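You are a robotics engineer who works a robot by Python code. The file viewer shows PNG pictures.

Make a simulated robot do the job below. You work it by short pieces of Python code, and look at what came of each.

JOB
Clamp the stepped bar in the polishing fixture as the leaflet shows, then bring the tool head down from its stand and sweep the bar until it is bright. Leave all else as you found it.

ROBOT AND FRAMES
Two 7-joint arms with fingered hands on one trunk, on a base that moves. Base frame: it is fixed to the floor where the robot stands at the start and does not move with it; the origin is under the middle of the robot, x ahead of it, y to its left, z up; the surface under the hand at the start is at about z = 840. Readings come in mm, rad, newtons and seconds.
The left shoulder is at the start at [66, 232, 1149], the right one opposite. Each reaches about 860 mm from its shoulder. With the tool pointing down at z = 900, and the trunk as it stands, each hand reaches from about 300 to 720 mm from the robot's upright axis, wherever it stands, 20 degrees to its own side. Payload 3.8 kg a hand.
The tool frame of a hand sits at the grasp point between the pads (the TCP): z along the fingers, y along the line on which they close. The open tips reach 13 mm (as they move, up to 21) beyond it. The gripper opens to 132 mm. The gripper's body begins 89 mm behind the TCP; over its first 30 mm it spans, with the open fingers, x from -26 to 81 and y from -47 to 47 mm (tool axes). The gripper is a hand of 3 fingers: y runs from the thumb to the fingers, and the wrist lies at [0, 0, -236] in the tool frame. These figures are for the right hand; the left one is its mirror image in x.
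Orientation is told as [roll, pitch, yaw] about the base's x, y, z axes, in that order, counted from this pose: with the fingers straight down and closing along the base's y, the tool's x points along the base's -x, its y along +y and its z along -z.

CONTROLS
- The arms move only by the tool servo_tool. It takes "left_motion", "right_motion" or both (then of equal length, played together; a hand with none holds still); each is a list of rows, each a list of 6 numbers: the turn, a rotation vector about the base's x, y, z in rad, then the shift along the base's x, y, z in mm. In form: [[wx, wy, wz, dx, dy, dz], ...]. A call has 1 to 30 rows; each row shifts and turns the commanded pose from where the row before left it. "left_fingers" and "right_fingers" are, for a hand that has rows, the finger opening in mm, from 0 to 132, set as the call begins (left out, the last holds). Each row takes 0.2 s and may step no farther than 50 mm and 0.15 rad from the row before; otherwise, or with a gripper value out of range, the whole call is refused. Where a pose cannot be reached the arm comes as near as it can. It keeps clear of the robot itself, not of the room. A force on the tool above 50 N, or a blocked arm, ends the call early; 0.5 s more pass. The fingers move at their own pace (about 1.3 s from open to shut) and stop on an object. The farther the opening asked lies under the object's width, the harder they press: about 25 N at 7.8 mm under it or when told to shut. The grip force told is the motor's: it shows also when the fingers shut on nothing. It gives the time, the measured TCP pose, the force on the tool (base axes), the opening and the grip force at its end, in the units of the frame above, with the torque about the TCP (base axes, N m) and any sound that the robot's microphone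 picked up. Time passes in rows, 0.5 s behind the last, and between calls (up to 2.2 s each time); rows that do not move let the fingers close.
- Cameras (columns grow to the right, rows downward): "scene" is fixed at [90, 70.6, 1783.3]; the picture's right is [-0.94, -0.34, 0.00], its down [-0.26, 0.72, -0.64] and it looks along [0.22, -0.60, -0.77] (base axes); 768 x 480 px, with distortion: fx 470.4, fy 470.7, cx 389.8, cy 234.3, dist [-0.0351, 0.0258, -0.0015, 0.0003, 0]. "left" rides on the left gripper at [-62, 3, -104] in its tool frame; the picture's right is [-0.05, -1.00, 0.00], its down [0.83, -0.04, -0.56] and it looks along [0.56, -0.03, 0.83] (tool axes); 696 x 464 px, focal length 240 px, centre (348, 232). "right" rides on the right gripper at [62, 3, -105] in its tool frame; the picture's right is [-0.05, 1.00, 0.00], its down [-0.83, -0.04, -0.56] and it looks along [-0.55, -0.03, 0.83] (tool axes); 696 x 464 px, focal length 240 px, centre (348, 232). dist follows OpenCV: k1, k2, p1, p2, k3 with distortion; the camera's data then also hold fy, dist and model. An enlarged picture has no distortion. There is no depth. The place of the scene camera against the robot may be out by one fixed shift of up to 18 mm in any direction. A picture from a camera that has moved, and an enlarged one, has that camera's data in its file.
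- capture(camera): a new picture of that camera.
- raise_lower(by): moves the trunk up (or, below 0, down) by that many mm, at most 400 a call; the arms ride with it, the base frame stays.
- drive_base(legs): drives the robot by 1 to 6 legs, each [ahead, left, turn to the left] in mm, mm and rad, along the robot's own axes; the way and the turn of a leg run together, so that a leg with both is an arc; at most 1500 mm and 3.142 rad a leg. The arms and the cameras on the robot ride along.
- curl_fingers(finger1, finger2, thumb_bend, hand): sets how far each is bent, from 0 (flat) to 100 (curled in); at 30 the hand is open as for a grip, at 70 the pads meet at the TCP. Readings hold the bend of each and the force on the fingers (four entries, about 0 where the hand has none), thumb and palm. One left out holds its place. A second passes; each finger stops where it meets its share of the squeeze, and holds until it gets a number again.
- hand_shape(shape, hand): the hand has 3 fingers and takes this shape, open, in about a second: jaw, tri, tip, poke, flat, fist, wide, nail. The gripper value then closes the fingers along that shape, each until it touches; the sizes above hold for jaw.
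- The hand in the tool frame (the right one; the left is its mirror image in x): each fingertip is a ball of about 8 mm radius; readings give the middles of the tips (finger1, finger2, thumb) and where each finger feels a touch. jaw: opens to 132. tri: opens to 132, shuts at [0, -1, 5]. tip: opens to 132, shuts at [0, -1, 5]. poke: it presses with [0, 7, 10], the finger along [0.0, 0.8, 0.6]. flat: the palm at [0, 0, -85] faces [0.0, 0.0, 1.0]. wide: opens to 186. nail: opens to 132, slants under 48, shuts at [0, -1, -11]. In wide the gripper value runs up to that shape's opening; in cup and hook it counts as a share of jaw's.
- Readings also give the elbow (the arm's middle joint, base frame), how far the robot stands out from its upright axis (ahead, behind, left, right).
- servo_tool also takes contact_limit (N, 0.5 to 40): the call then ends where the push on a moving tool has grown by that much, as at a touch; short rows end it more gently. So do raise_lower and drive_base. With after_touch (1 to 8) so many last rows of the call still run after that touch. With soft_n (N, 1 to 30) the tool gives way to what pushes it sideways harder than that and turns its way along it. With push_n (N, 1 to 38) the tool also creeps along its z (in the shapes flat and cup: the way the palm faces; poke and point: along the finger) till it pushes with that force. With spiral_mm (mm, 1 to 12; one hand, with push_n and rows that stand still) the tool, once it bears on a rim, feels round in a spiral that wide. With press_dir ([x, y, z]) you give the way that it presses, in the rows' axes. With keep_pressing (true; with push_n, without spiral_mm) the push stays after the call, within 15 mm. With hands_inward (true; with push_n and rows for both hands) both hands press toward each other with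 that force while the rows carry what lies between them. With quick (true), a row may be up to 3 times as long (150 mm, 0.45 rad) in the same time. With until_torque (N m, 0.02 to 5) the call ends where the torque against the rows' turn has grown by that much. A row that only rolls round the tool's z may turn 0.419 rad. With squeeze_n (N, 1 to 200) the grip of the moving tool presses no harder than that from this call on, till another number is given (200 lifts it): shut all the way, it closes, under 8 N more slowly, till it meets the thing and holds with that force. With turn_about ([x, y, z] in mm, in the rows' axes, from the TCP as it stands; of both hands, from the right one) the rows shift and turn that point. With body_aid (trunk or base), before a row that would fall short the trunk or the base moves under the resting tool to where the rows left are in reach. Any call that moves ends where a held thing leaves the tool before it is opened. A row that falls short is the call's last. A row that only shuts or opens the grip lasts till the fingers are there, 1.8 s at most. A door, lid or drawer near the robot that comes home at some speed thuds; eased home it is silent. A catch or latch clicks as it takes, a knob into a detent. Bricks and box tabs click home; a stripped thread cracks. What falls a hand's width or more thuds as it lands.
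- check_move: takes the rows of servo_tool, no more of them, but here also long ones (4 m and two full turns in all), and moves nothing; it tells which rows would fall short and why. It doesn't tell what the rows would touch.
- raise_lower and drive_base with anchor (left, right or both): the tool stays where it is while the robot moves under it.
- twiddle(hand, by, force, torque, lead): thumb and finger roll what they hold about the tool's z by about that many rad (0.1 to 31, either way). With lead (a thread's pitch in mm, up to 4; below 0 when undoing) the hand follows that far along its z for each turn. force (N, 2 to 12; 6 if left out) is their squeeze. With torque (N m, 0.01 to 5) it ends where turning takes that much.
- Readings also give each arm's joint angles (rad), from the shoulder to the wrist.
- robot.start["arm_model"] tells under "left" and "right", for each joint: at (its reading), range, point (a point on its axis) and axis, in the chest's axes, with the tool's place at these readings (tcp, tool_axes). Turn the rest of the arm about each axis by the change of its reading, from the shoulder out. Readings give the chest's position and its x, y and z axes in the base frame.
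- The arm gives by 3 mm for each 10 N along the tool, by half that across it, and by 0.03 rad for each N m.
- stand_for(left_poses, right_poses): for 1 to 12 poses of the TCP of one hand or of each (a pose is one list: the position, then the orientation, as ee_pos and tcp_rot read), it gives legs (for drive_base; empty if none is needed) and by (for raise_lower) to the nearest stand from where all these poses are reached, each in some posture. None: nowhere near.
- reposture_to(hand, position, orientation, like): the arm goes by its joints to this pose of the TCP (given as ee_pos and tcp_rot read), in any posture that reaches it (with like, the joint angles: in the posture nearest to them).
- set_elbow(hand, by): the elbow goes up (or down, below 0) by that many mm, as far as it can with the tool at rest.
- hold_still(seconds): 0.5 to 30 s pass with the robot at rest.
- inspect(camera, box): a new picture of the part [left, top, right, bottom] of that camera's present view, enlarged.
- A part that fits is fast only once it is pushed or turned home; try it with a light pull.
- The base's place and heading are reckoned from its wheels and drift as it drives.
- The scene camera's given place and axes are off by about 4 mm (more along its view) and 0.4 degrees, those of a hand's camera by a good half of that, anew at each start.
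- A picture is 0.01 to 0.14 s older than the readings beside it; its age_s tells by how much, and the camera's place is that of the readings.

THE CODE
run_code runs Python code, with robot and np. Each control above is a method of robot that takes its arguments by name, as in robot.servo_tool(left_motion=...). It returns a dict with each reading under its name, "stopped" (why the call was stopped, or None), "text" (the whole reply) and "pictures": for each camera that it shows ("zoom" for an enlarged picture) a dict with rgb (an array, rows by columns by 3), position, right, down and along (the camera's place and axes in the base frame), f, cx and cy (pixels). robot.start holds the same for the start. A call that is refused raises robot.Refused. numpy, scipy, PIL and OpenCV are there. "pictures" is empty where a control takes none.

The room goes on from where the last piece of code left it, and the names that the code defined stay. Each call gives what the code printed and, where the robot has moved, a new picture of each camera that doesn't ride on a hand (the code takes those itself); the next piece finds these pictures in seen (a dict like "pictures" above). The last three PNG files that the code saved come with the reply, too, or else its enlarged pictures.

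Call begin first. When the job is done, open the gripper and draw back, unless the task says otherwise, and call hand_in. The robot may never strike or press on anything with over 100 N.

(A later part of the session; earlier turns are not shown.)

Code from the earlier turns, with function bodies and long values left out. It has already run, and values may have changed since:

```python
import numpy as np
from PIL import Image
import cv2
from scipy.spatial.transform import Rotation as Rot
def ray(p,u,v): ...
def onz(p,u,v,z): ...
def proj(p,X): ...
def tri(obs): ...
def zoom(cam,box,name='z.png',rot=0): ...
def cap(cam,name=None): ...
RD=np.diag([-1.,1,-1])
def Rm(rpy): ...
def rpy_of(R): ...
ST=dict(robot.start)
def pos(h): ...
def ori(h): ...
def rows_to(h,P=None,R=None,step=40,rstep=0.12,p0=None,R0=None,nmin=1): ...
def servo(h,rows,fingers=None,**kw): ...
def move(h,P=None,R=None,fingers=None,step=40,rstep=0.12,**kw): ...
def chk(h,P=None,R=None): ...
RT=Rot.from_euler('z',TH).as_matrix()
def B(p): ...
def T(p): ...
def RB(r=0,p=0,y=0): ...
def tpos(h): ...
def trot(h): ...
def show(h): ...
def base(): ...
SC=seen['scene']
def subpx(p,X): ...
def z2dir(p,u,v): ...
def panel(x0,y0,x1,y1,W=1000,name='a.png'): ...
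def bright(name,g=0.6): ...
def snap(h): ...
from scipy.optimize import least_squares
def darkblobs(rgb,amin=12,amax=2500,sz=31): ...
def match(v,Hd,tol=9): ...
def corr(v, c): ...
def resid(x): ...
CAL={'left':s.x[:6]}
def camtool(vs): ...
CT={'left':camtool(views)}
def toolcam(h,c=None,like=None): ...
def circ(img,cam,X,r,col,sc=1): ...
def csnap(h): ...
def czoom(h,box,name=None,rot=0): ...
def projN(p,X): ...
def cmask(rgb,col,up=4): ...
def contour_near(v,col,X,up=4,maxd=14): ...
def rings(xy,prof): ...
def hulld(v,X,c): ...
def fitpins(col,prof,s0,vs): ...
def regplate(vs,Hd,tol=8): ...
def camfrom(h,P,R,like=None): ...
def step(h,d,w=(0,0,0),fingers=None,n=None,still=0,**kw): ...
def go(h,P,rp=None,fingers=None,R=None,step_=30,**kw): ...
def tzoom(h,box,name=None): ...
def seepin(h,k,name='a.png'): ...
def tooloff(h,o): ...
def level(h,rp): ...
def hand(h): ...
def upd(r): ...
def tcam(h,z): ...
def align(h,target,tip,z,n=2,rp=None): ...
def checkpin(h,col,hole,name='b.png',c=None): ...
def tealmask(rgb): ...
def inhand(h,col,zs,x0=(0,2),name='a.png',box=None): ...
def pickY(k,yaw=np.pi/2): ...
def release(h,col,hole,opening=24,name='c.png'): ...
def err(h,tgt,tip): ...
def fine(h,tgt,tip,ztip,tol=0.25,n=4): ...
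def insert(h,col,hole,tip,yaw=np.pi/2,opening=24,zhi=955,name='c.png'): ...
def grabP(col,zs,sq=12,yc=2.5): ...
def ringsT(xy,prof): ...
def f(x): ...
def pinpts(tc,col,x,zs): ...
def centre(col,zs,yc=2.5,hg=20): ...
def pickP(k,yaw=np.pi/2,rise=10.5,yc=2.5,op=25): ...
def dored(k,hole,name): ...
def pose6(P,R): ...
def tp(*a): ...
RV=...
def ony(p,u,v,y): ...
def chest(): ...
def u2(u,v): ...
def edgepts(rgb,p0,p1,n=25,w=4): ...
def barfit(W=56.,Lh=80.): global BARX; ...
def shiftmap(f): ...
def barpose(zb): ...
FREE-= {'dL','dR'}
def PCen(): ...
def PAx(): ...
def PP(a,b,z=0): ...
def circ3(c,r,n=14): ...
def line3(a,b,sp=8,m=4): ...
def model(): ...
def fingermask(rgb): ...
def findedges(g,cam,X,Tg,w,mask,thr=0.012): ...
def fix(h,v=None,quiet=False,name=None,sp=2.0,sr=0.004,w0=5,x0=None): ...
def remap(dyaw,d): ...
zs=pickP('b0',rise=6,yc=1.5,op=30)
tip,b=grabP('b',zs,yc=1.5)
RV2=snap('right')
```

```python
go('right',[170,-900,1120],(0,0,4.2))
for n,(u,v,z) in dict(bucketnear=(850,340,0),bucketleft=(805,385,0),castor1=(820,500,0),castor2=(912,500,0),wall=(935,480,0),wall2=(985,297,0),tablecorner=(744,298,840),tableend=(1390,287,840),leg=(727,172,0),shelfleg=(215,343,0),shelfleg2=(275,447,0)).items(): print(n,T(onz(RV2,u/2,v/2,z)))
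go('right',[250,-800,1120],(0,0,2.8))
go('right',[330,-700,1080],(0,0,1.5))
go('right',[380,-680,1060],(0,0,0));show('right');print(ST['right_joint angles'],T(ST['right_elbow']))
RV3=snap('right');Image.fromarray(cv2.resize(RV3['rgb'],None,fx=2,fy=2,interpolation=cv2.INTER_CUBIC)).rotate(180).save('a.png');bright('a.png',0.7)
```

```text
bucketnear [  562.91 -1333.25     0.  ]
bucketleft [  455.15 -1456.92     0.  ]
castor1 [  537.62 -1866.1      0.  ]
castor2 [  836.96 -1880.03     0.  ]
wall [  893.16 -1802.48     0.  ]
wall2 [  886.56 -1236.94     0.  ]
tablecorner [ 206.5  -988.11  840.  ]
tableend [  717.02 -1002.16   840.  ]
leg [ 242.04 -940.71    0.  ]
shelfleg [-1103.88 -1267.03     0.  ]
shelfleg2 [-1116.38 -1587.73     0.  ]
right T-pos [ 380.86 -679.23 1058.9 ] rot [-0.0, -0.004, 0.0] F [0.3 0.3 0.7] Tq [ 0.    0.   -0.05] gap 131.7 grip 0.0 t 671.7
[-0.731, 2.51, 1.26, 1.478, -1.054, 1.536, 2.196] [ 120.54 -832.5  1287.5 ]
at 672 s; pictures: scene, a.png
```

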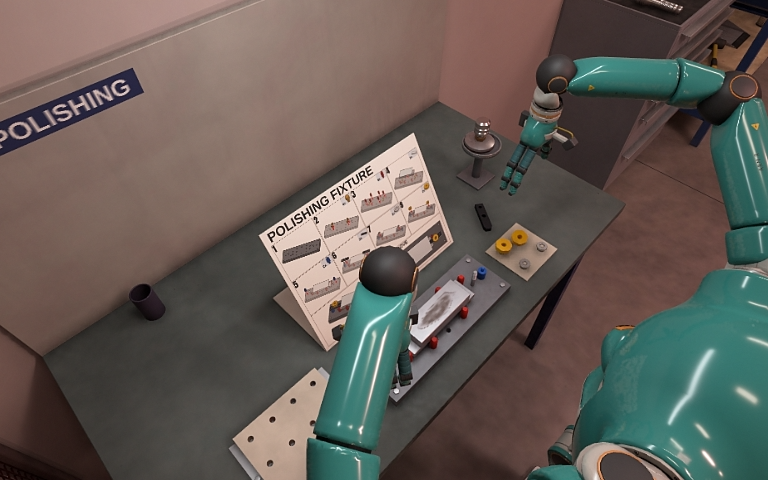

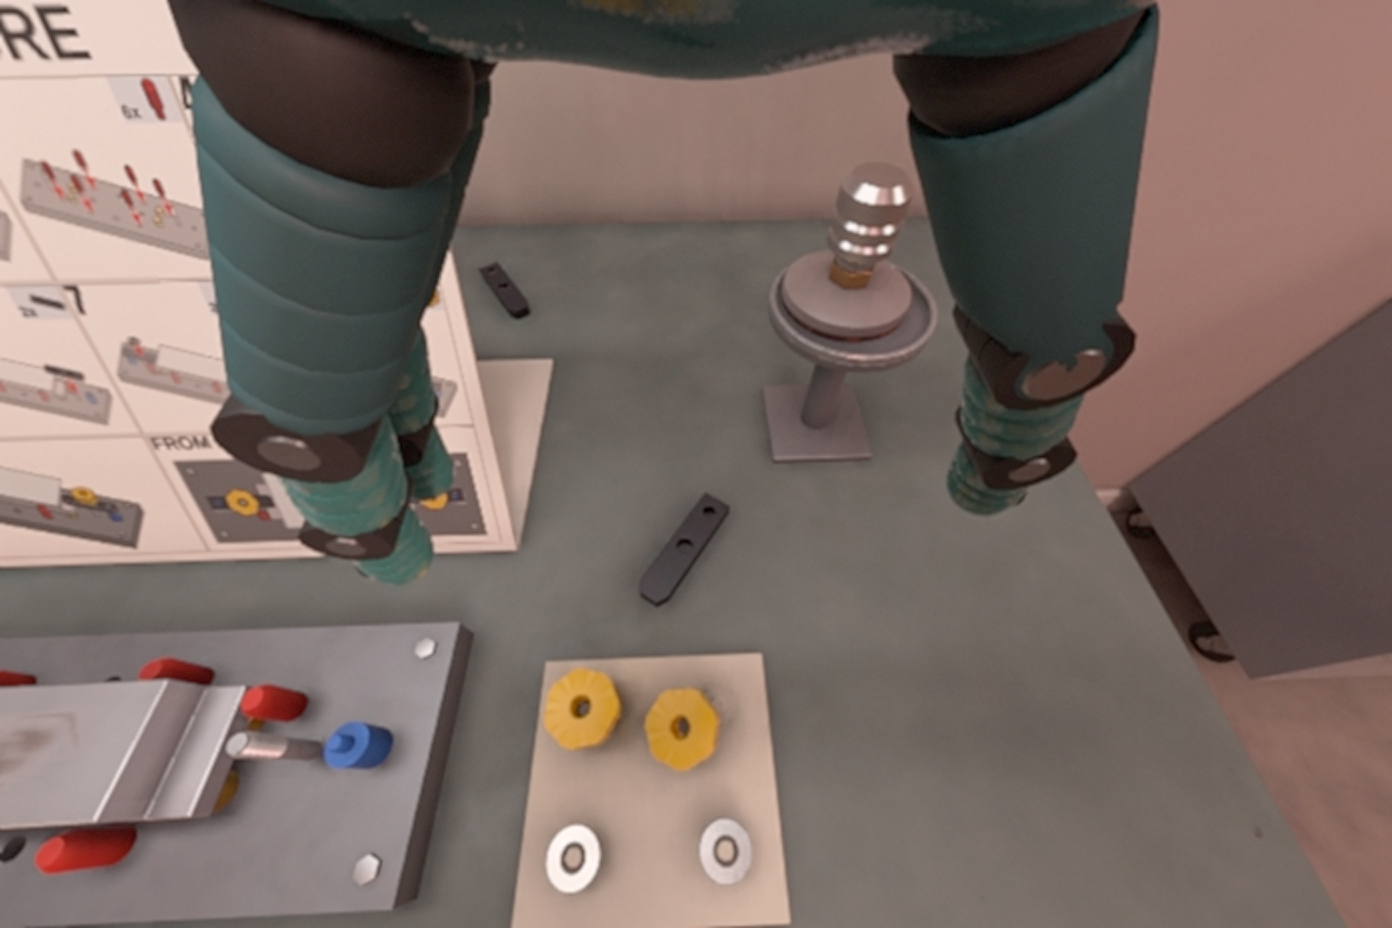

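```python
AM=robot.start['arm_model']
def fk(h,q,cpos=None,cax=None):
    m=AM[h];R=np.eye(3);t=np.zeros(3);pts=[]
    for i in range(7):
        p=np.array(m['point'][i]);a=np.array(m['axis'][i]);pts.append(R@p+t)
        Ri=Rot.from_rotvec(a/np.linalg.norm(a)*(q[i]-m['at'][i])).as_matrix()
        t=R@(p-Ri@p)+t;R=R@Ri
    tcp=R@np.array(m['tcp'])+t;Rt=R@np.array(m['tool_axes']).T
    cpos=np.array(ST['chest position']) if cpos is None else cpos
    A=np.array(ST['chest axes']).T if cax is None else cax
    return np.array(pts)@A.T+cpos,A@tcp+cpos,A@Rt
for h in('left','right'):
    pts,tcp,Rt=fk(h,ST[h+'_joint angles']);print(T(tcp),tpos(h),rpy_of(RT.T@Rt),trot(h),T(pts[3]),T(ST[h+'_elbow']))
rviews=[RV,RV2,RV3]
for P,rp in [([330,-540,1000],(0,0,0)),([345,-500,975],(0,0,0.8)),([345,-520,965],(0,0,1.57)),([345,-450,1010],(0,0,1.57)),([350,-480,975],(0,0,2.3)),([380,-460,975],(0,0,3.14)),([350,-480,975],(0,0,3.9))]:
    r=robot.check_move(right_motion=rows_to('right',B(P),RB(*rp)))
    if 'every row' not in r['text']: print(P,r['text']);continue
    go('right',P,rp);show('right');rviews.append(snap('right'))
print(ST['right_joint angles'])
CT['right']=camtool(rviews);CAL['right']=np.zeros(6);print(CT['right'][0])
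ims=[]
for v in rviews[3:]:
    c=camfrom('right',v['tcp'],v['R'],v);X,Tg,lab=model();im=v['rgb'].copy()
    for q in projN(c,X): 
        if np.all(np.abs(q)<2000): cv2.circle(im,tuple(np.int32(q.round())),0,(0,255,0),-1)
    ims.append(im)
Image.fromarray(np.vstack([np.hstack([ims[0],ims[2]]),np.hstack([ims[4],ims[-1]])])).save('a.png')
```

```text
[ 300.94 -150.68 1051.6 ] [ 301.26 -149.78 1051.2 ] [-0.  0.  1.] [-0.  0.  1.] [ 137.03   86.8  1206.4 ] [ 138.32   85.1  1204.6 ]
[ 380.29 -679.4  1059.4 ] [ 380.86 -679.23 1058.9 ] [ 0. -0. -0.] [-0. -0.  0.] [ 122.39 -832.66 1290.23] [ 120.54 -832.5  1287.5 ]
[330, -540, 1000] right hand would fall short: row 3, 4 (row 3: joint 2 at its end (1 is at the shoulder); short by 40.0 mm and 0.0 rad; another posture of the arm reaches the last pose; with body_aid the robot looks for a place from which the rows are in reach)
right fingertips at the last pose, as now bent (base frame): [[100.0, -555.0, 995.0], [122.0, -564.0, 995.0], [51.0, -696.0, 996.0]]
[345, -500, 975] right hand would fall short: row 3, 4, 5, 6, 7 (row 3: joint 2 at its end (1 is at the shoulder); short by 21.0 mm and 0.087 rad; another posture of the arm reaches the last pose; with body_aid the robot looks for a place from which the rows are in reach)
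right fingertips at the last pose, as now bent (base frame): [[72.0, -533.0, 970.0], [95.0, -524.0, 970.0], [139.0, -666.0, 971.0]]
[345, -520, 965] right hand would fall short: row 6, 7, 8, 9, 10, 11, 12, 13, 14 (row 6: joint 2 at its end (1 is at the shoulder); short by 12.0 mm and 0.087 rad; another posture of the arm reaches the last pose; with body_aid the robot looks for a place from which the rows are in reach)
right fingertips at the last pose, as now bent (base frame): [[30.0, -597.0, 960.0], [40.0, -575.0, 960.0], [171.0, -646.0, 961.0]]
[345, -450, 1010] right hand would fall short: row 4, 5, 6, 7, 8, 9, 10, 11, 12, 13, 14 (row 4: joint 2 at its end (1 is at the shoulder); short by 16.0 mm and 0.105 rad; another posture of the arm reaches the last pose; with body_aid the robot looks for a place from which the rows are in reach)
right fingertips at the last pose, as now bent (base frame): [[58.0, -532.0, 1005.0], [68.0, -510.0, 1005.0], [199.0, -582.0, 1006.0]]
[350, -480, 975] right hand would fall short: row 6, 7, 8, 9, 10, 11, 12, 13, 14, 15, 16, 17, 18, 19, 20 (row 6: joint 2 at its end (1 is at the shoulder); short by 9.0 mm and 0.087 rad; another posture of the arm reaches the last pose; with body_aid the robot looks for a place from which the rows are in reach)
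right fingertips at the last pose, as now bent (base frame): [[58.0, -615.0, 970.0], [50.0, -593.0, 970.0], [196.0, -558.0, 971.0]]
[380, -460, 975] right hand would fall short: row 6, 7, 8, 9, 10, 11, 12, 13, 14, 15, 16, 17, 18, 19, 20, 21, 22, 23, 24, 25, 26, 27 (row 6: joint 2 at its end (1 is at the shoulder); short by 7.0 mm and 0.087 rad; another posture of the arm reaches the last pose; with body_aid the robot looks for a place from which the rows are in reach)
right fingertips at the last pose, as now bent (base frame): [[140.0, -648.0, 970.0], [119.0, -638.0, 970.0], [190.0, -507.0, 971.0]]
[350, -480, 975] right hand would fall short: row 6, 7, 8, 9, 10, 11, 12, 13, 14, 15, 16, 17, 18, 19, 20 (row 6: joint 2, 7 at its end (1 is at the shoulder); short by 9.0 mm and 0.087 rad; another posture of the arm reaches the last pose; with body_aid the robot looks for a place from which the rows are in reach)
right fingertips at the last pose, as now bent (base frame): [[161.0, -647.0, 970.0], [138.0, -655.0, 970.0], [100.0, -511.0, 971.0]]
[-0.731, 2.51, 1.26, 1.478, -1.054, 1.536, 2.196]
[  62.15    3.33 -104.13]
Traceback (most recent call last):
  File "code73", line 28, in <module>
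    Image.fromarray(np.vstack([np.hstack([ims[0],ims[2]]),np.hstack([ims[4],ims[-1]])])).save('a.png')
                                          ~~~^^^
IndexError: list index out of range
at 672 s; pictures: scene
```

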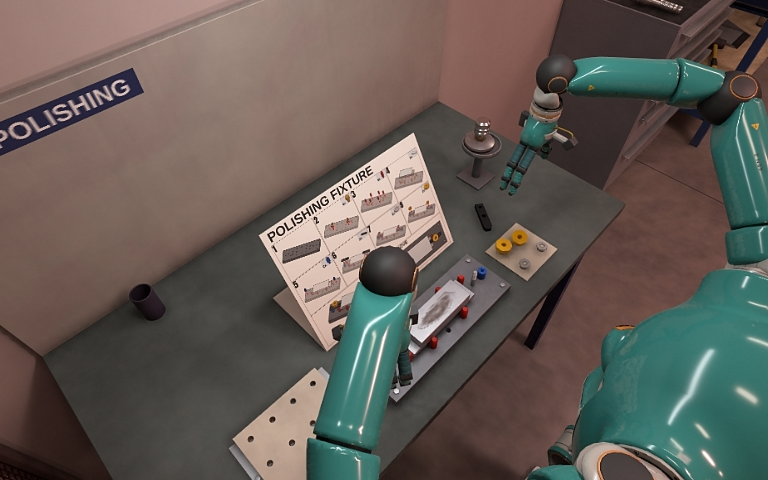

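```python
def ik(h,P,R,q0,cpos=None,cax=None,wq=0.5,extra=None):
    rg=np.array(AM[h]['range']);q0=np.clip(q0,rg[:,0]+0.03,rg[:,1]-0.03)
    def f(q):
        pts,tcp,Rt=fk(h,q,cpos,cax)
        r=np.r_[tcp-P,Rot.from_matrix(Rt@R.T).as_rotvec()*300,(q-q0)*wq]
        return r if extra is None else np.r_[r,extra(pts,tcp,Rt)]
    s=least_squares(f,q0,bounds=(rg[:,0]+0.02,rg[:,1]-0.02));return s.x,np.linalg.norm(s.fun[:6])
Pq=B([230,-720,1130]);Rq=RB(0,0,1.57)
for q0 in ([2,1,1.4,1.7,1.36,1.5,0],[2,1,1.4,1.7,-1.36,1.5,0],[2,1,-1.4,1.7,-1.36,1.5,0],[2,1,-1.4,1.7,1.36,1.5,0],[2,1,1.4,1.7,1.36,-1.5,0],[2,1,-1.4,1.7,1.36,-1.5,0]):
    q,e=ik('right',Pq,Rq,np.array(q0,float));print(q0,q,round(e,2),T(fk('right',q)[0][3]))
```

```text
[2, 1, 1.4, 1.7, 1.36, 1.5, 0] [ 2.65 -0.2   1.76  2.08  0.96  1.72 -1.37] 0.0 [ 149.26 -438.4  1306.46]
[2, 1, 1.4, 1.7, -1.36, 1.5, 0] [ 0.26  2.24  0.52  1.96 -0.82  1.63  0.69] 0.0 [ -12.87 -890.34 1328.52]
[2, 1, -1.4, 1.7, -1.36, 1.5, 0] [ 2.24  1.74 -1.29  2.07 -1.    1.86  0.91] 0.0 [  37.57 -925.59 1265.72]
[2, 1, -1.4, 1.7, 1.36, 1.5, 0] [ 2.25  1.74 -1.31  2.08 -1.    1.86  0.91] 0.0 [  37.09 -925.47 1266.4 ]
[2, 1, 1.4, 1.7, 1.36, -1.5, 0] [ 1.72  1.66 -0.68  2.06  2.12 -1.99 -2.15] 0.01 [  62.64 -928.31 1231.9 ]
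[2, 1, -1.4, 1.7, 1.36, -1.5, 0] [ 2.05  1.73 -1.07  2.07  2.14 -1.9  -2.21] 0.0 [  44.41 -927.02 1255.98]
at 672 s; pictures: none, as the robot has not moved
```

```python
go('right',[300,-760,1110],(0,0,0.8))
r=chk('right',B([230,-800,1130]),RB(0,0,1.57))
go('right',[230,-800,1130],(0,0,1.57));show('right')
qa=np.array(ST['right_joint angles']);print(qa)
Pq=B([230,-800,1130])
qb,e=ik('right',Pq,Rq,np.array([2.0,1.8,-1.2,2.0,-1.1,1.8,0.9]));print(qb,e)
for a in np.linspace(0,1,9):
    pts,tcp,Rt=fk('right',qa+(qb-qa)*a);print(T(tcp).round(),T(pts[3]).round(),T(pts[5]).round())
```

```text
every row is in reach
right fingertips at the last pose, as now bent (base frame): [[-189.0, -804.0, 1124.0], [-179.0, -782.0, 1124.0], [-48.0, -854.0, 1125.0]]
right T-pos [ 230.58 -798.36 1129.  ] rot [-0.002, -0.001, 1.566] F [ 0.5 -0.2 -0.3] Tq [ 0.02 -0.01  0.01] gap 131.7 grip 0.1 t 675.6
[-0.54  1.97  1.41  1.84 -1.09  1.92  0.62]
[ 2.05  1.9  -1.16  1.97 -1.08  1.93  0.64] 0.0003924948071565794
[ 230. -800. 1129.] [ -11. -937. 1252.] [ 230. -800. 1365.]
[ 228. -806. 1129.] [ -14. -938. 1252.] [ 227. -801. 1365.]
[ 228. -812. 1128.] [ -17. -939. 1250.] [ 225. -805. 1364.]
[ 228. -816. 1127.] [ -18. -941. 1248.] [ 224. -808. 1363.]
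[ 229. -817. 1126.] [ -17. -942. 1246.] [ 225. -811. 1362.]
[ 230. -816. 1125.] [ -15. -943. 1244.] [ 227. -812. 1362.]
[ 231. -812. 1126.] [ -12. -944. 1244.] [ 228. -810. 1362.]
[ 231. -807. 1127.] [  -9. -943. 1246.] [ 230. -806. 1364.]
[ 230. -800. 1130.] [  -6. -942. 1249.] [ 230. -800. 1366.]
at 676 s; pictures: scene
```

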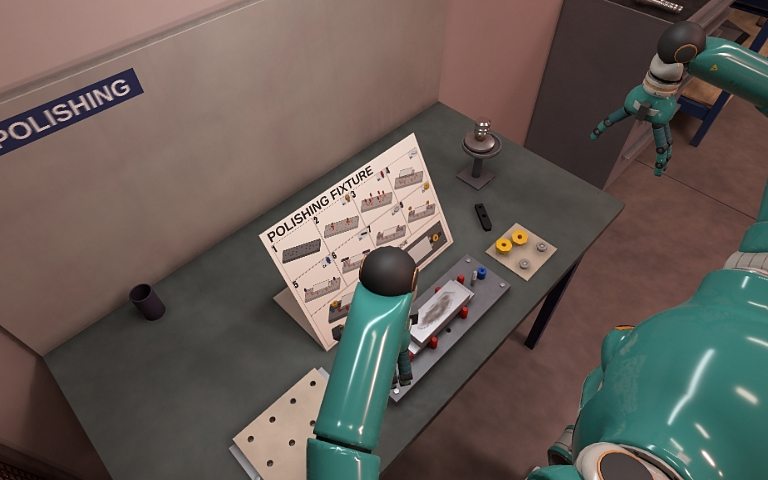

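```python
r=upd(robot.reposture_to(hand='right',position=list(map(float,Pq)),orientation=list(map(float,rpy_of(Rq))),like=list(map(float,qb))));print(ST['right_joint angles']);show('right')
go('right',[300,-620,1050],(0,0,1.57),fingers=100)
for P,rp in [([345,-500,985],(0,0,0.7)),([345,-520,965],(0,0,1.57)),([345,-450,1010],(0,0,1.57)),([350,-480,975],(0,0,2.3)),([380,-460,975],(0,0,3.14)),([350,-450,975],(0,0,3.9)),([350,-400,1000],(0,0,4.6)),([370,-460,1000],(0,0.3,3.14))]:
    r=robot.check_move(right_motion=rows_to('right',B(P),RB(*rp)))
    if 'every row' not in r['text']: print(P,r['text']);continue
    go('right',P,rp);show('right');rviews.append(snap('right'))
print(ST['right_joint angles'])
CT['right']=camtool(rviews);CAL['right']=np.zeros(6);print(CT['right'][0])
ims=[]
for v in rviews[3:]:
    c=camfrom('right',v['tcp'],v['R'],v);X,Tg,lab=model();im=v['rgb'].copy()
    for q in projN(c,X): 
        if np.all(np.abs(q)<2000): cv2.circle(im,tuple(np.int32(q.round())),0,(0,255,0),-1)
    ims.append(im)
Image.fromarray(np.vstack([np.hstack([ims[0],ims[1]]),np.hstack([ims[4],ims[-2]])])).save('a.png')
```

```text
[-1.18, 1.969, 2.061, 1.84, -1.138, 1.944, 0.625]
right T-pos [ 230.6  -799.89 1129.  ] rot [-0.002, -0.0, 1.57] F [ 0.1  0.6 -0.1] Tq [ 0.01  0.   -0.01] gap 131.7 grip 0.1 t 681.5
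[345, -500, 985] right hand would fall short: row 3, 4, 5, 6, 7, 8 (row 3: joint 2 at its end (1 is at the shoulder); short by 4.0 mm and 0.017 rad; another posture of the arm reaches the last pose; with body_aid the robot looks for a place from which the rows are in reach)
right fingertips at the last pose, as now bent (base frame): [[85.0, -544.0, 980.0], [108.0, -537.0, 980.0], [129.0, -653.0, 979.0]]
[345, -520, 965] right hand would fall short: row 2, 3, 4 (row 2: joint 2 at its end (1 is at the shoulder); short by 13.0 mm and 0.0 rad; another posture of the arm reaches the last pose; with body_aid the robot looks for a place from which the rows are in reach)
right fingertips at the last pose, as now bent (base frame): [[46.0, -602.0, 960.0], [56.0, -580.0, 960.0], [158.0, -639.0, 959.0]]
[345, -450, 1010] right hand would fall short: row 2, 3, 4, 5 (row 2: joint 2 at its end (1 is at the shoulder); short by 25.0 mm and 0.0 rad; another posture of the arm reaches the last pose; with body_aid the robot looks for a place from which the rows are in reach)
right fingertips at the last pose, as now bent (base frame): [[74.0, -538.0, 1005.0], [84.0, -516.0, 1005.0], [186.0, -575.0, 1005.0]]
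[350, -480, 975] right hand would fall short: row 3, 4, 5, 6, 7 (row 3: joint 2 at its end (1 is at the shoulder); short by 22.0 mm and 0.087 rad; another posture of the arm reaches the last pose; with body_aid the robot looks for a place from which the rows are in reach)
right fingertips at the last pose, as now bent (base frame): [[73.0, -609.0, 970.0], [66.0, -586.0, 970.0], [181.0, -562.0, 969.0]]
[380, -460, 975] right hand would fall short: row 4, 5, 6, 7, 8, 9, 10, 11, 12, 13, 14 (row 4: joint 2 at its end (1 is at the shoulder); short by 8.0 mm and 0.052 rad; another posture of the arm reaches the last pose; with body_aid the robot looks for a place from which the rows are in reach)
right fingertips at the last pose, as now bent (base frame): [[148.0, -632.0, 971.0], [126.0, -622.0, 971.0], [184.0, -520.0, 970.0]]
[350, -450, 975] right hand would fall short: row 6, 7, 8, 9, 10, 11, 12, 13, 14, 15, 16, 17, 18, 19, 20 (row 6: joint 2 at its end (1 is at the shoulder); short by 9.0 mm and 0.105 rad; another posture of the arm reaches the last pose; with body_aid the robot looks for a place from which the rows are in reach)
right fingertips at the last pose, as now bent (base frame): [[167.0, -603.0, 970.0], [144.0, -611.0, 970.0], [117.0, -497.0, 970.0]]
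[350, -400, 1000] right hand would fall short: row 6, 7, 8, 9, 10, 11, 12, 13, 14, 15, 16, 17, 18, 19, 20, 21, 22, 23, 24, 25, 26 (row 6: joint 2 at its end (1 is at the shoulder); short by 7.0 mm and 0.07 rad; another posture of the arm reaches the last pose; with body_aid the robot looks for a place from which the rows are in reach)
right fingertips at the last pose, as now bent (base frame): [[214.0, -526.0, 994.0], [202.0, -546.0, 994.0], [107.0, -477.0, 994.0]]
[370, -460, 1000] right hand would fall short: row 4, 5, 6, 7, 8, 9, 10, 11, 12, 13, 14 (row 4: joint 2 at its end (1 is at the shoulder); short by 7.0 mm and 0.052 rad; another posture of the arm reaches the last pose; with body_aid the robot looks for a place from which the rows are in reach)
right fingertips at the last pose, as now bent (base frame): [[138.0, -628.0, 998.0], [118.0, -618.0, 991.0], [176.0, -516.0, 994.0]]
[-0.871, 2.429, 1.567, 1.855, -1.131, 1.576, 0.991]
[  62.15    3.33 -104.13]
Traceback (most recent call last):
  File "code76", line 16, in <module>
    Image.fromarray(np.vstack([np.hstack([ims[0],ims[1]]),np.hstack([ims[4],ims[-2]])])).save('a.png')
                                          ~~~^^^
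IndexError: list index out of range
at 683 s; pictures: scene
```

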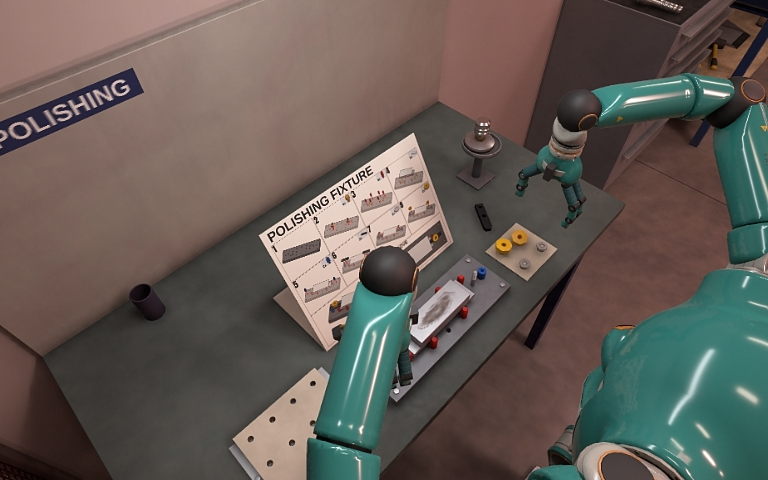

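```python
go('right',[280,-620,1100],(0,0,1.57))
qa=np.array(ST['right_joint angles']);print(qa)
Pq=B([280,-620,1100])
qb,e=ik('right',Pq,Rq,np.array([2.1,1.3,-1.35,1.85,-1.2,1.6,1.0]));print(qb,e)
path=[fk('right',qa+(qb-qa)*a) for a in np.linspace(0,1,9)]
for pts,tcp,Rt in path: print(T(tcp).round(),T(pts[3]).round(),T(pts[5]).round())
if max(T(p[1])[0] for p in path)<400 and min(T(p[1])[2] for p in path)>1000:
    try:
        r=upd(robot.reposture_to(hand='right',position=list(map(float,Pq)),orientation=list(map(float,rpy_of(Rq))),like=list(map(float,qb))));print(ST['right_joint angles']);show('right');print(r['text'][-300:])
    except robot.Refused as ex: print('refused',ex)
```

```text
[-0.76  2.41  1.59  1.84 -1.03  1.68  1.  ]
[ 2.19  1.41 -1.31  2.01 -1.07  1.72  1.12] 0.0003340398019275558
[ 279. -619. 1101.] [ 100. -854. 1290.] [ 280. -620. 1337.]
[ 280. -687. 1130.] [  48. -876. 1312.] [ 258. -670. 1365.]
[ 270. -744. 1145.] [   4. -902. 1305.] [ 236. -729. 1379.]
[ 262. -777. 1139.] [ -20. -926. 1277.] [ 223. -781. 1372.]
[ 263. -778. 1119.] [ -16. -943. 1241.] [ 227. -808. 1351.]
[ 273. -750. 1100.] [  13. -947. 1214.] [ 247. -801. 1329.]
[ 283. -702. 1090.] [  58. -935. 1208.] [ 272. -759. 1319.]
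[ 285. -653. 1091.] [ 102. -909. 1229.] [ 286. -692. 1324.]
[ 280. -620. 1100.] [ 129. -871. 1277.] [ 280. -620. 1336.]
[2.164, 1.407, -1.258, 2.005, -1.073, 1.749, 1.134]
right T-pos [ 281.17 -619.82 1099.7 ] rot [0.003, 0.0, 1.567] F [0.7 0.5 0.3] Tq [-0.05  0.03 -0.03] gap 98.3 grip 0.0 t 690.4
ight_elbow: [-235.8, -851.5, 1269.4]
trunk travel left (down, up): [-427.0, 54.0]
robot x, y, heading: [-271.9, -320.5, -0.425]
stands out: [486.0, 280.0, 560.0, 533.0]
chest position: [-252.8, -329.1, 1130.1]
chest axes: [[0.8573, -0.3893, -0.3367], [0.4135, 0.9105, 0.0], [0.3065, -0.1393, 0.9416]]
at 690 s; pictures: scene
```

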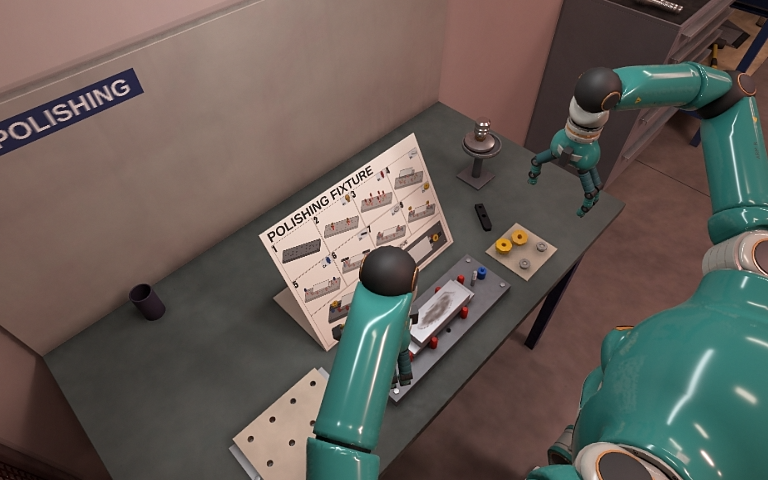

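```python
for P,rp in [([345,-500,985],(0,0,0.7)),([345,-520,965],(0,0,1.57)),([345,-450,1010],(0,0,1.57)),([350,-480,975],(0,0,2.3)),([380,-460,975],(0,0,3.14)),([370,-460,1000],(0,0.3,3.14)),([350,-450,975],(0,0,3.9)),([350,-400,1000],(0,0,4.6))]:
    r=robot.check_move(right_motion=rows_to('right',B(P),RB(*rp)))
    if 'every row' not in r['text']: print(P,r['text'][:150]);continue
    go('right',P,rp);show('right');rviews.append(snap('right'))
print(ST['right_joint angles'])
CT['right']=camtool(rviews);CAL['right']=np.zeros(6);print(CT['right'][0])
ims=[]
for v in rviews[3:]:
    c=camfrom('right',v['tcp'],v['R'],v);X,Tg,lab=model();im=v['rgb'].copy()
    for q in projN(c,X): 
        if np.all(np.abs(q)<2000): cv2.circle(im,tuple(np.int32(q.round())),0,(0,255,0),-1)
    ims.append(im)
Image.fromarray(np.vstack([np.hstack([ims[0],ims[1]]),np.hstack([ims[4],ims[-1]])])).save('a.png')
```

```text
right T-pos [ 344.6  -498.95  983.3 ] rot [-0.007, -0.001, 0.698] F [0.4 0.2 0. ] Tq [ 0.03 -0.02  0.  ] gap 98.3 grip 0.0 t 692.7
right T-pos [ 345.32 -522.39  966.  ] rot [0.003, 0.002, 1.578] F [-0.3 -0.7  0.6] Tq [0.01 0.03 0.02] gap 98.3 grip 0.1 t 694.6
right T-pos [ 344.   -448.07 1012.1 ] rot [0.007, 0.002, 1.569] F [ 1.1 -0.  -0.2] Tq [-0.    0.01  0.04] gap 98.3 grip 0.0 t 695.9
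right T-pos [ 349.36 -480.18  973.3 ] rot [-0.008, -0.005, 2.299] F [-0.8  0.2  0.2] Tq [-0.03 -0.01 -0.03] gap 98.3 grip 0.0 t 698.0
right T-pos [ 379.62 -460.64  976.4 ] rot [-0.001, 0.001, 3.141] F [-0.9 -1.3  0.1] Tq [ 0.01 -0.03  0.03] gap 98.3 grip 0.1 t 700.0
right T-pos [ 369.34 -459.43  999.9 ] rot [0.003, 0.3, -3.141] F [ 1.   0.  -0.9] Tq [-0.    0.01 -0.04] gap 98.3 grip 0.0 t 701.2
right T-pos [ 351.02 -450.3   973.8 ] rot [0.002, 0.005, -2.386] F [-0.5 -0.2  1.8] Tq [-0.   -0.02  0.01] gap 98.3 grip 0.1 t 703.0
right T-pos [ 349.84 -399.58 1000.3 ] rot [0.0, -0.001, -1.681] F [ 0.7  1.  -0.6] Tq [-0.02  0.    0.02] gap 98.3 grip 0.0 t 704.5
[2.018, 0.667, -1.236, 1.588, -1.389, 1.667, -1.662]
[  62.54    3.12 -104.47]
at 705 s; pictures: scene, a.png
```

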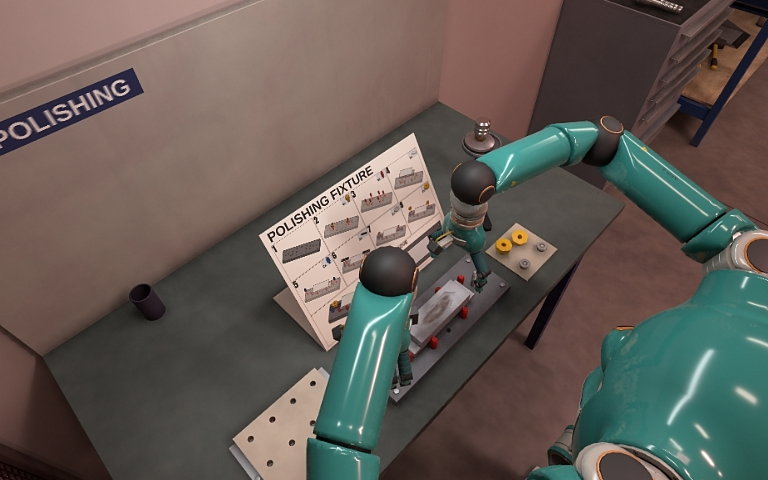

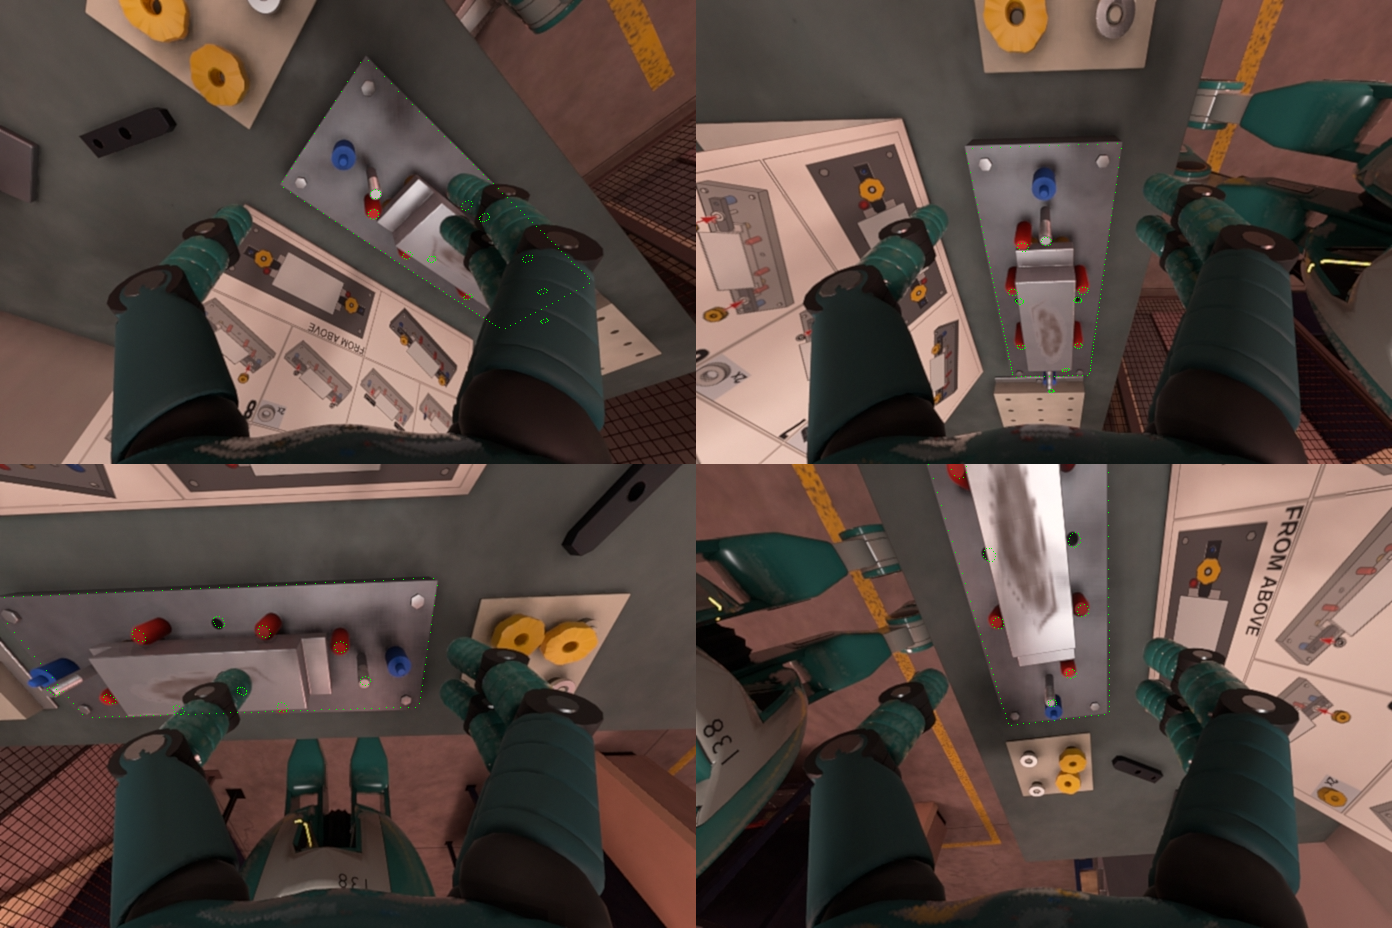

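```python
FREE-={'dF','dB'}
for it in range(2):
    A=[];bb=[];ws=[]
    for v in rviews[3:]:
        c=fix('right',v,quiet=True,sp=3,sr=0.008)
        R=v['R'];dP=c['position']-(v['tcp']+R@CT['right'][0]);dP2=c['position']-v['position']
        A.append(np.c_[R,np.eye(3)[:,:2]]);bb.append((dP+dP2)/2)
        M=np.c_[c['right'],c['down'],c['along']];M0=np.c_[v['right'],v['down'],v['along']];M1=R@CT['right'][1]
        ws.append(R.T@(Rot.from_matrix(M@M0.T).as_rotvec()+Rot.from_matrix(M@M1.T).as_rotvec())/2)
    x,*_=np.linalg.lstsq(np.vstack(A),np.concatenate(bb),rcond=None);print(x,np.std(np.vstack(A)@x-np.concatenate(bb)),np.mean(ws,0)*1000,np.std(ws,0)*1000)
    CAL['right']=np.r_[x[:3],np.mean(ws,0)]
RF=[fix('right',v,quiet=True) for v in rviews[3:]]
go('right',[360,-520,1020],(0,0,3.14));go('right',[380,-640,1100],(0,0,1.57))
R4=RB(0,-0.35,0)@RD@Rm([0,0,0.5])
go('right',[420,-660,1130],R=R4);show('right');v4=camfrom('right',pos('right'),ori('right'),snap('right'))
go('right',[480,-700,1130],R=R4);show('right');v5=camfrom('right',pos('right'),ori('right'),snap('right'))
Image.fromarray(np.hstack([v4['rgb'],v5['rgb']])).save('a.png')
v3=camfrom('right',RV3['tcp'],RV3['R'],RV3)
```

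```text
[-0.86  0.63  1.1  -0.46 -1.22] 0.8235598042888259 [ 2.12  1.33 -4.54] [4.25 4.4  0.81]
[-0.91  0.66  1.19 -0.3  -1.01] 0.7194793631850516 [ 1.87  1.7  -5.14] [3.63 3.83 1.04]
right T-pos [ 419.29 -660.32 1129.4 ] rot [-0.176, -0.305, 0.529] F [-0.2 -0.4  0.2] Tq [-0.04  0.    0.01] gap 98.3 grip 0.1 t 713.2
right T-pos [ 478.94 -699.72 1129.  ] rot [-0.174, -0.3, 0.524] F [-0.8  0.2  0.2] Tq [-0.    0.01  0.01] gap 98.4 grip 0.1 t 714.4
at 714 s; pictures: scene, a.png
```

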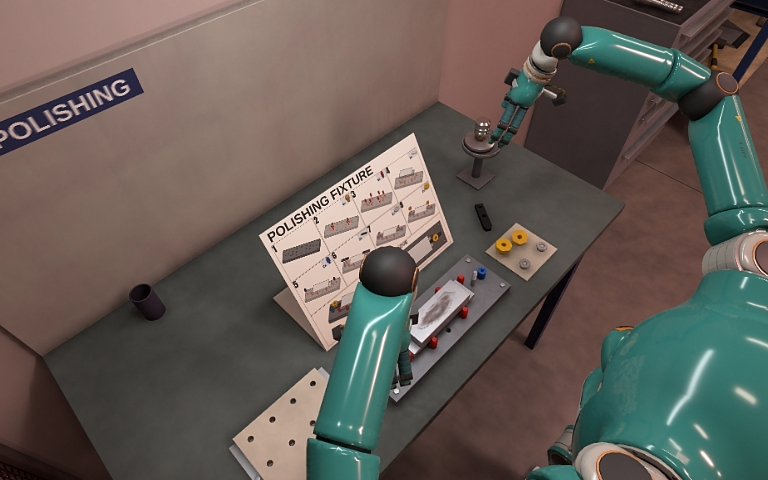

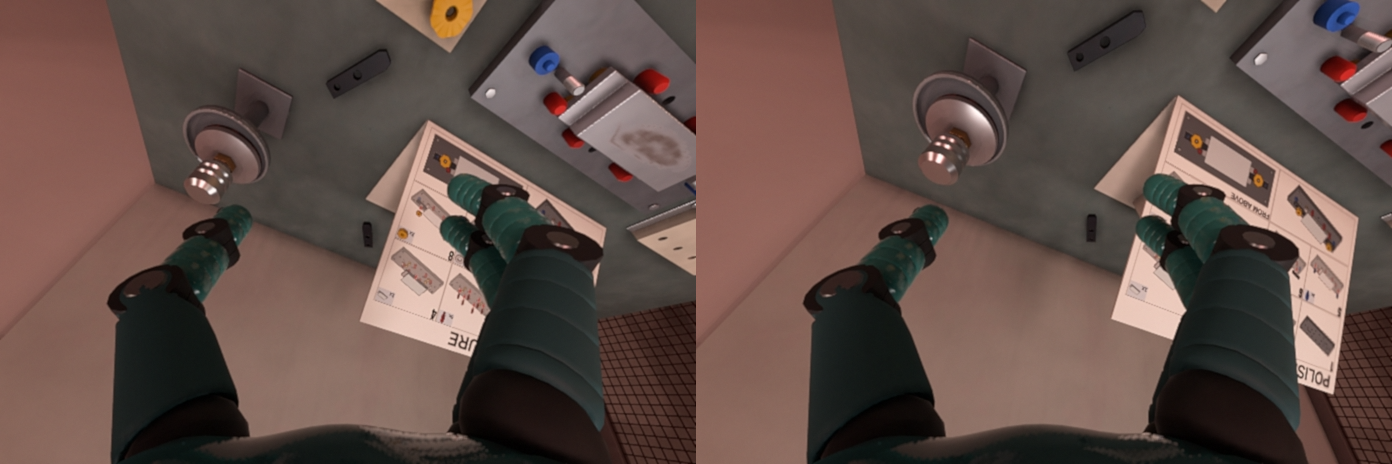

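```python
def r3(u,v): return (v3,(1391-u+0.5)/2-0.5,(927-v+0.5)/2-0.5)
print('leaf TR',tp((v4,360,321),(v5,415,319),(SC,414,133)))
print('leaf BR',tp((v4,429,120),(v5,483,95),r3(517,550)))
print('leaf base back',tp((v4,366,201),(v5,398,189),r3(553,359)))
print('tool top',tp((v4,201,191),(v5,243,171),r3(878,176),(SC,484,121)))
print('strap2 heel hole',tp((v4,367,242),(v5,395,237),r3(490,269)),'mid',tp((v4,367,234),(v5,395,228),r3(503,286)))
print('strap1 heel hole',tp((v4,337,88),(v5,385,58),r3(708,510)),'mid',tp((v4,357,75),(v5,408,43),r3(684,543)))
print('wall',T(onz(v4,155,182,840)),T(onz(v4,372,265,840)))
LTR=tp((v4,360,321),(v5,415,319))[0];print(LTR)
go('right',[380,-680,1130],(0,0,1.0))
```

```text
leaf TR (array([ 615.29, -556.91, 1105.15]), [0.3, 0.5, 0.2])
leaf BR (array([ 464.03, -555.39,  843.3 ]), [0.9, 0.3, 0.7])
leaf base back (array([ 663.91, -555.35,  836.68]), [1.7, 0.8, 1.2])
tool top (array([ 572.79, -782.47, 1038.78]), [1.9, 0.8, 1.1, 0.6])
strap2 heel hole (array([ 768.58, -491.01,  860.2 ]), [1.2, 0.9, 2.7]) mid (array([ 748.5 , -504.23,  853.71]), [0.7, 1.0, 2.1])
strap1 heel hole (array([ 484.06, -693.22,  854.48]), [0.8, 0.3, 0.6]) mid (array([ 460.68, -675.59,  848.06]), [0.1, 0.5, 0.4])
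wall [  885.21 -1001.54   840.  ] [ 884.15 -417.36  840.  ]
[ 616.03 -556.3  1104.61]
at 716 s; pictures: scene
```

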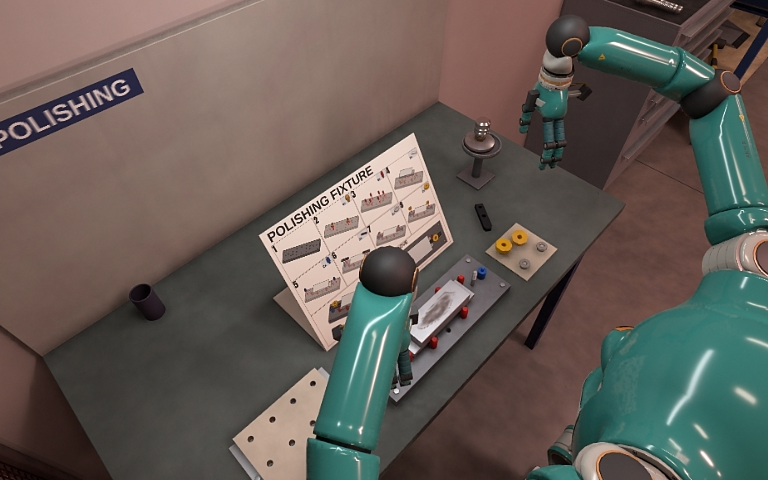

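```python
def chestfor(bx,by,hd,up=0.0):
    off=np.array([19.3,0,1131])*(1-up)+np.array([-16,0,1182])*up;tl=np.radians(19.5*(1-up)+7.6*up)
    Rz=Rot.from_euler('z',hd).as_matrix()
    return B(np.array([bx,by,0])+Rz@off),RT@Rz@Rot.from_euler('y',tl).as_matrix()
LA=np.array([464,-556,842.]);LU=np.array([152,0,263.]);LN=np.linalg.norm(LU)
def dleaf(X):
    X=np.atleast_2d(X)-LA;a=np.clip(X@LU/LN,0,LN);b=np.clip(X[:,1],0,428)
    return np.linalg.norm(X-np.outer(a,LU/LN)-np.outer(b,[0,1,0]),axis=1)
def dtool(X):
    X=np.atleast_2d(X);d1=np.linalg.norm(X-np.c_[np.full(len(X),573),np.full(len(X),-782),np.clip(X[:,2],840,1022)],axis=1)-20
    rr=np.maximum(np.hypot(X[:,0]-570,X[:,1]+790)-52,0);d2=np.hypot(rr,np.maximum(abs(X[:,2]-970)-15,0))
    return np.minimum(d1,d2)
def clear(pts,tcp,Rt):
    P=pts@RT;t=T(tcp);s=np.linspace(0,1,12)[:,None]
    X=np.vstack([P[5]+s*(P[3]-P[5]),P[3]+s*(P[1]-P[3]),P[5]+s*0.6*(t-P[5])]);r=np.r_[np.linspace(42,50,12),np.full(12,55),np.full(12,45)]
    return dleaf(X)-r,dtool(X)-r
tgt=B([757,-497,853]);Rs=RB(0,0,np.pi+0.35)
for bx,by,hd,up in [(75,-600,0.4,0),(70,-650,0.6,0),(60,-700,0.8,0),(50,-700,1.0,0),(45,-750,1.2,0),(70,-600,0.7,0),(70,-600,0.7,1),(50,-660,1.0,1),(60,-560,0.8,1),(70,-600,0.7,0.5)]:
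    cp,ca=chestfor(bx,by,hd,up)
    q,e=ik('right',tgt,Rs,np.array([2,0.8,-1.3,0.8,-1.5,1.6,0]),cp,ca,wq=0.2,extra=lambda *a:np.maximum(90-np.concatenate(clear(*a)),0)*0.05)
    o=fk('right',q,cp,ca);c=clear(*o);print((bx,by,hd,up),'err',round(e,1),'leaf',c[0].min().round(),'tool',c[1].min().round(),'q',q,'elbow',T(o[0][3]).round())
```

```text
(75, -600, 0.4, 0) err 1.3 leaf 5.0 tool 76.0 q [ 1.87  0.58 -1.66  0.63 -1.25  1.37 -1.1 ] elbow [ 535. -693. 1139.]
(70, -650, 0.6, 0) err 0.8 leaf 25.0 tool 79.0 q [ 1.89  0.81 -1.82  0.83 -1.13  1.28 -0.98] elbow [ 566. -716. 1163.]
(60, -700, 0.8, 0) err 0.6 leaf 35.0 tool 80.0 q [ 1.87  1.01 -1.85  0.92 -1.12  1.25 -0.91] elbow [ 583. -727. 1171.]
(50, -700, 1.0, 0) err 0.4 leaf 45.0 tool 84.0 q [ 1.76  1.37 -1.75  1.17 -1.21  1.22 -0.83] elbow [ 602. -736. 1181.]
(45, -750, 1.2, 0) err 0.4 leaf 47.0 tool 84.0 q [ 1.64  1.56 -1.69  1.19 -1.2   1.22 -0.81] elbow [ 607. -739. 1183.]
(70, -600, 0.7, 0) err 0.5 leaf 40.0 tool 86.0 q [ 1.83  1.17 -1.74  1.2  -1.26  1.24 -0.87] elbow [ 593. -731. 1178.]
(70, -600, 0.7, 1) err 0.8 leaf 23.0 tool 132.0 q [ 1.62  0.87 -1.99  0.86 -0.98  1.12 -1.07] elbow [ 557. -688. 1206.]
(50, -660, 1.0, 1) err 0.5 leaf 36.0 tool 125.0 q [ 1.49  1.22 -1.85  1.01 -1.1   1.11 -0.95] elbow [ 582. -708. 1211.]
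(60, -560, 0.8, 1) err 0.5 leaf 36.0 tool 199.0 q [ 1.82  1.01 -2.55  1.09 -0.56  0.87 -1.24] elbow [ 558. -639. 1263.]
(70, -600, 0.7, 0.5) err 0.6 leaf 33.0 tool 92.0 q [ 1.64  1.05 -1.67  1.05 -1.28  1.24 -0.92] elbow [ 579. -721. 1178.]
at 716 s; pictures: none, as the robot has not moved
```

```python
print('dish',tp((v4,226,144),(v5,265,120),r3(853,308),(SC,482,145)))
print('pad top',tp((v4,226,155),(v5,259,128),r3(848,291)))
for u,w in[(770,300),(937,315),(855,360)]: print(T(onz(*r3(u,w),962)))
go('right',[430,-650,1020],(0,0,2.5),fingers=44)
go('right',[440,-660,990],(0,0,2.5));show('right')
v=snap('right');c1=camfrom('right',v['tcp'],v['R'],v);Image.fromarray(v['rgb']).save('b.png')
z=tzoom('right',[250,70,460,210],'a.png');bright('a.png',0.6)
```

```text
dish (array([ 570.18, -791.98,  957.18]), [1.8, 1.6, 1.7, 0.5])
pad top (array([ 577.84, -790.38,  965.35]), [1.1, 4.7, 2.7])
[ 577.23 -736.72  962.  ]
[ 557.87 -840.1   962.  ]
[ 520.65 -779.08  962.  ]
right T-pos [ 440.17 -659.98  990.1 ] rot [-0.002, 0.001, 2.496] F [ 0.5 -0.2  0. ] Tq [ 0.02 -0.02  0.  ] gap 43.1 grip 0.0 t 719.9
at 720 s; pictures: scene, b.png, a.png
```

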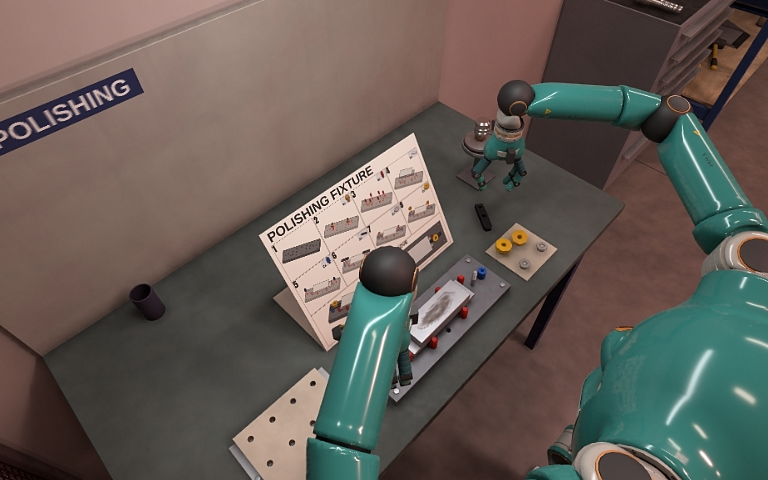

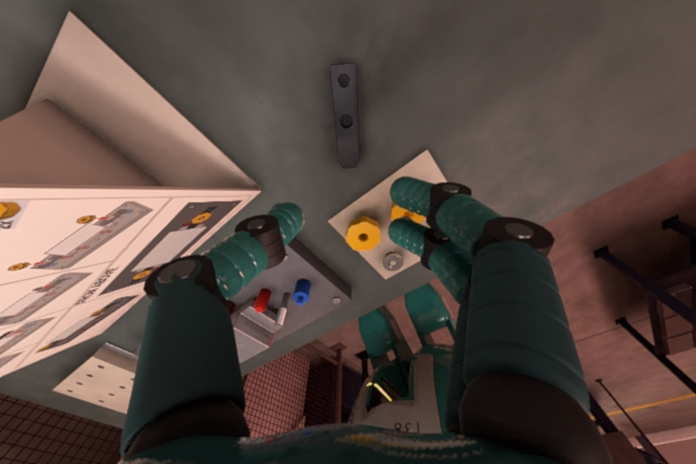

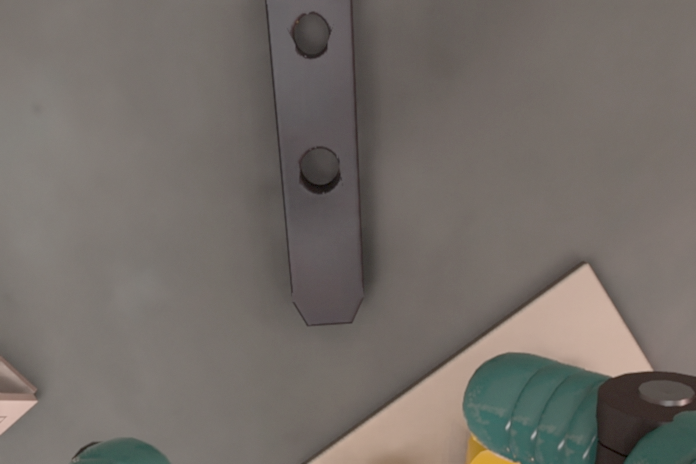

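```python
for zt in(850,852):
    hh=T(onz(z,311,34,zt));mm=T(onz(z,320,169,zt));print(zt,hh,mm,np.linalg.norm(hh-mm),'W',np.linalg.norm(onz(z,281,170,zt)-onz(z,359,168,zt)),'nose',np.linalg.norm(T(onz(z,329,324,zt))-mm),'tail',np.linalg.norm(T(onz(c1,343.5,64,zt))-mm),'dia',np.linalg.norm(onz(z,299,170,zt)-onz(z,341,168,zt)),np.linalg.norm(onz(z,291,35,zt)-onz(z,331,33,zt)))
a=T(onz(z,310,0,851));b=T(onz(z,327,292,851));d=(b-a)/np.linalg.norm(b-a);yaw1=np.arctan2(d[1],d[0]);print(yaw1)
M1=T(onz(z,320,169,851));G=M1-d*4
go('right',[G[0],G[1],930],(0,0,yaw1),fingers=40);show('right')
step('right',[0,0,885-tpos('right')[2]],n=5,contact_limit=3,still=1);show('right')
z=tzoom('right',[240,40,460,260],'a.png');bright('a.png',0.6)
zoom('scene',[440,110,560,240],'b.png');
```

```text
850 [ 485.45 -693.16  850.  ] [ 459.35 -674.42  850.  ] 32.13034819128546 W 21.90389228438212 nose 44.43207207531385 tail 43.5335501704393 dia 11.803334980140445 10.352641442831002
852 [ 485.46 -693.22  852.  ] [ 459.58 -674.63  852.  ] 31.866369276403983 W 21.723932649880602 nose 44.06702373837914 tail 43.17588397689191 dia 11.70636025887421 10.267585437898779
2.5094293909019423
right T-pos [ 462.9  -677.53  928.4 ] rot [0.001, 0.01, 2.515] F [ 0.   0.  -0.4] Tq [-0.01 -0.03  0.  ] gap 40.3 grip 0.0 t 721.1
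right T-pos [ 461.33 -675.49  885.1 ] rot [0.001, 0.012, 2.515] F [-0.5  0.3  0.3] Tq [-0.01 -0.01  0.  ] gap 40.3 grip 0.0 t 723.2
at 723 s; pictures: scene, a.png, b.png
```

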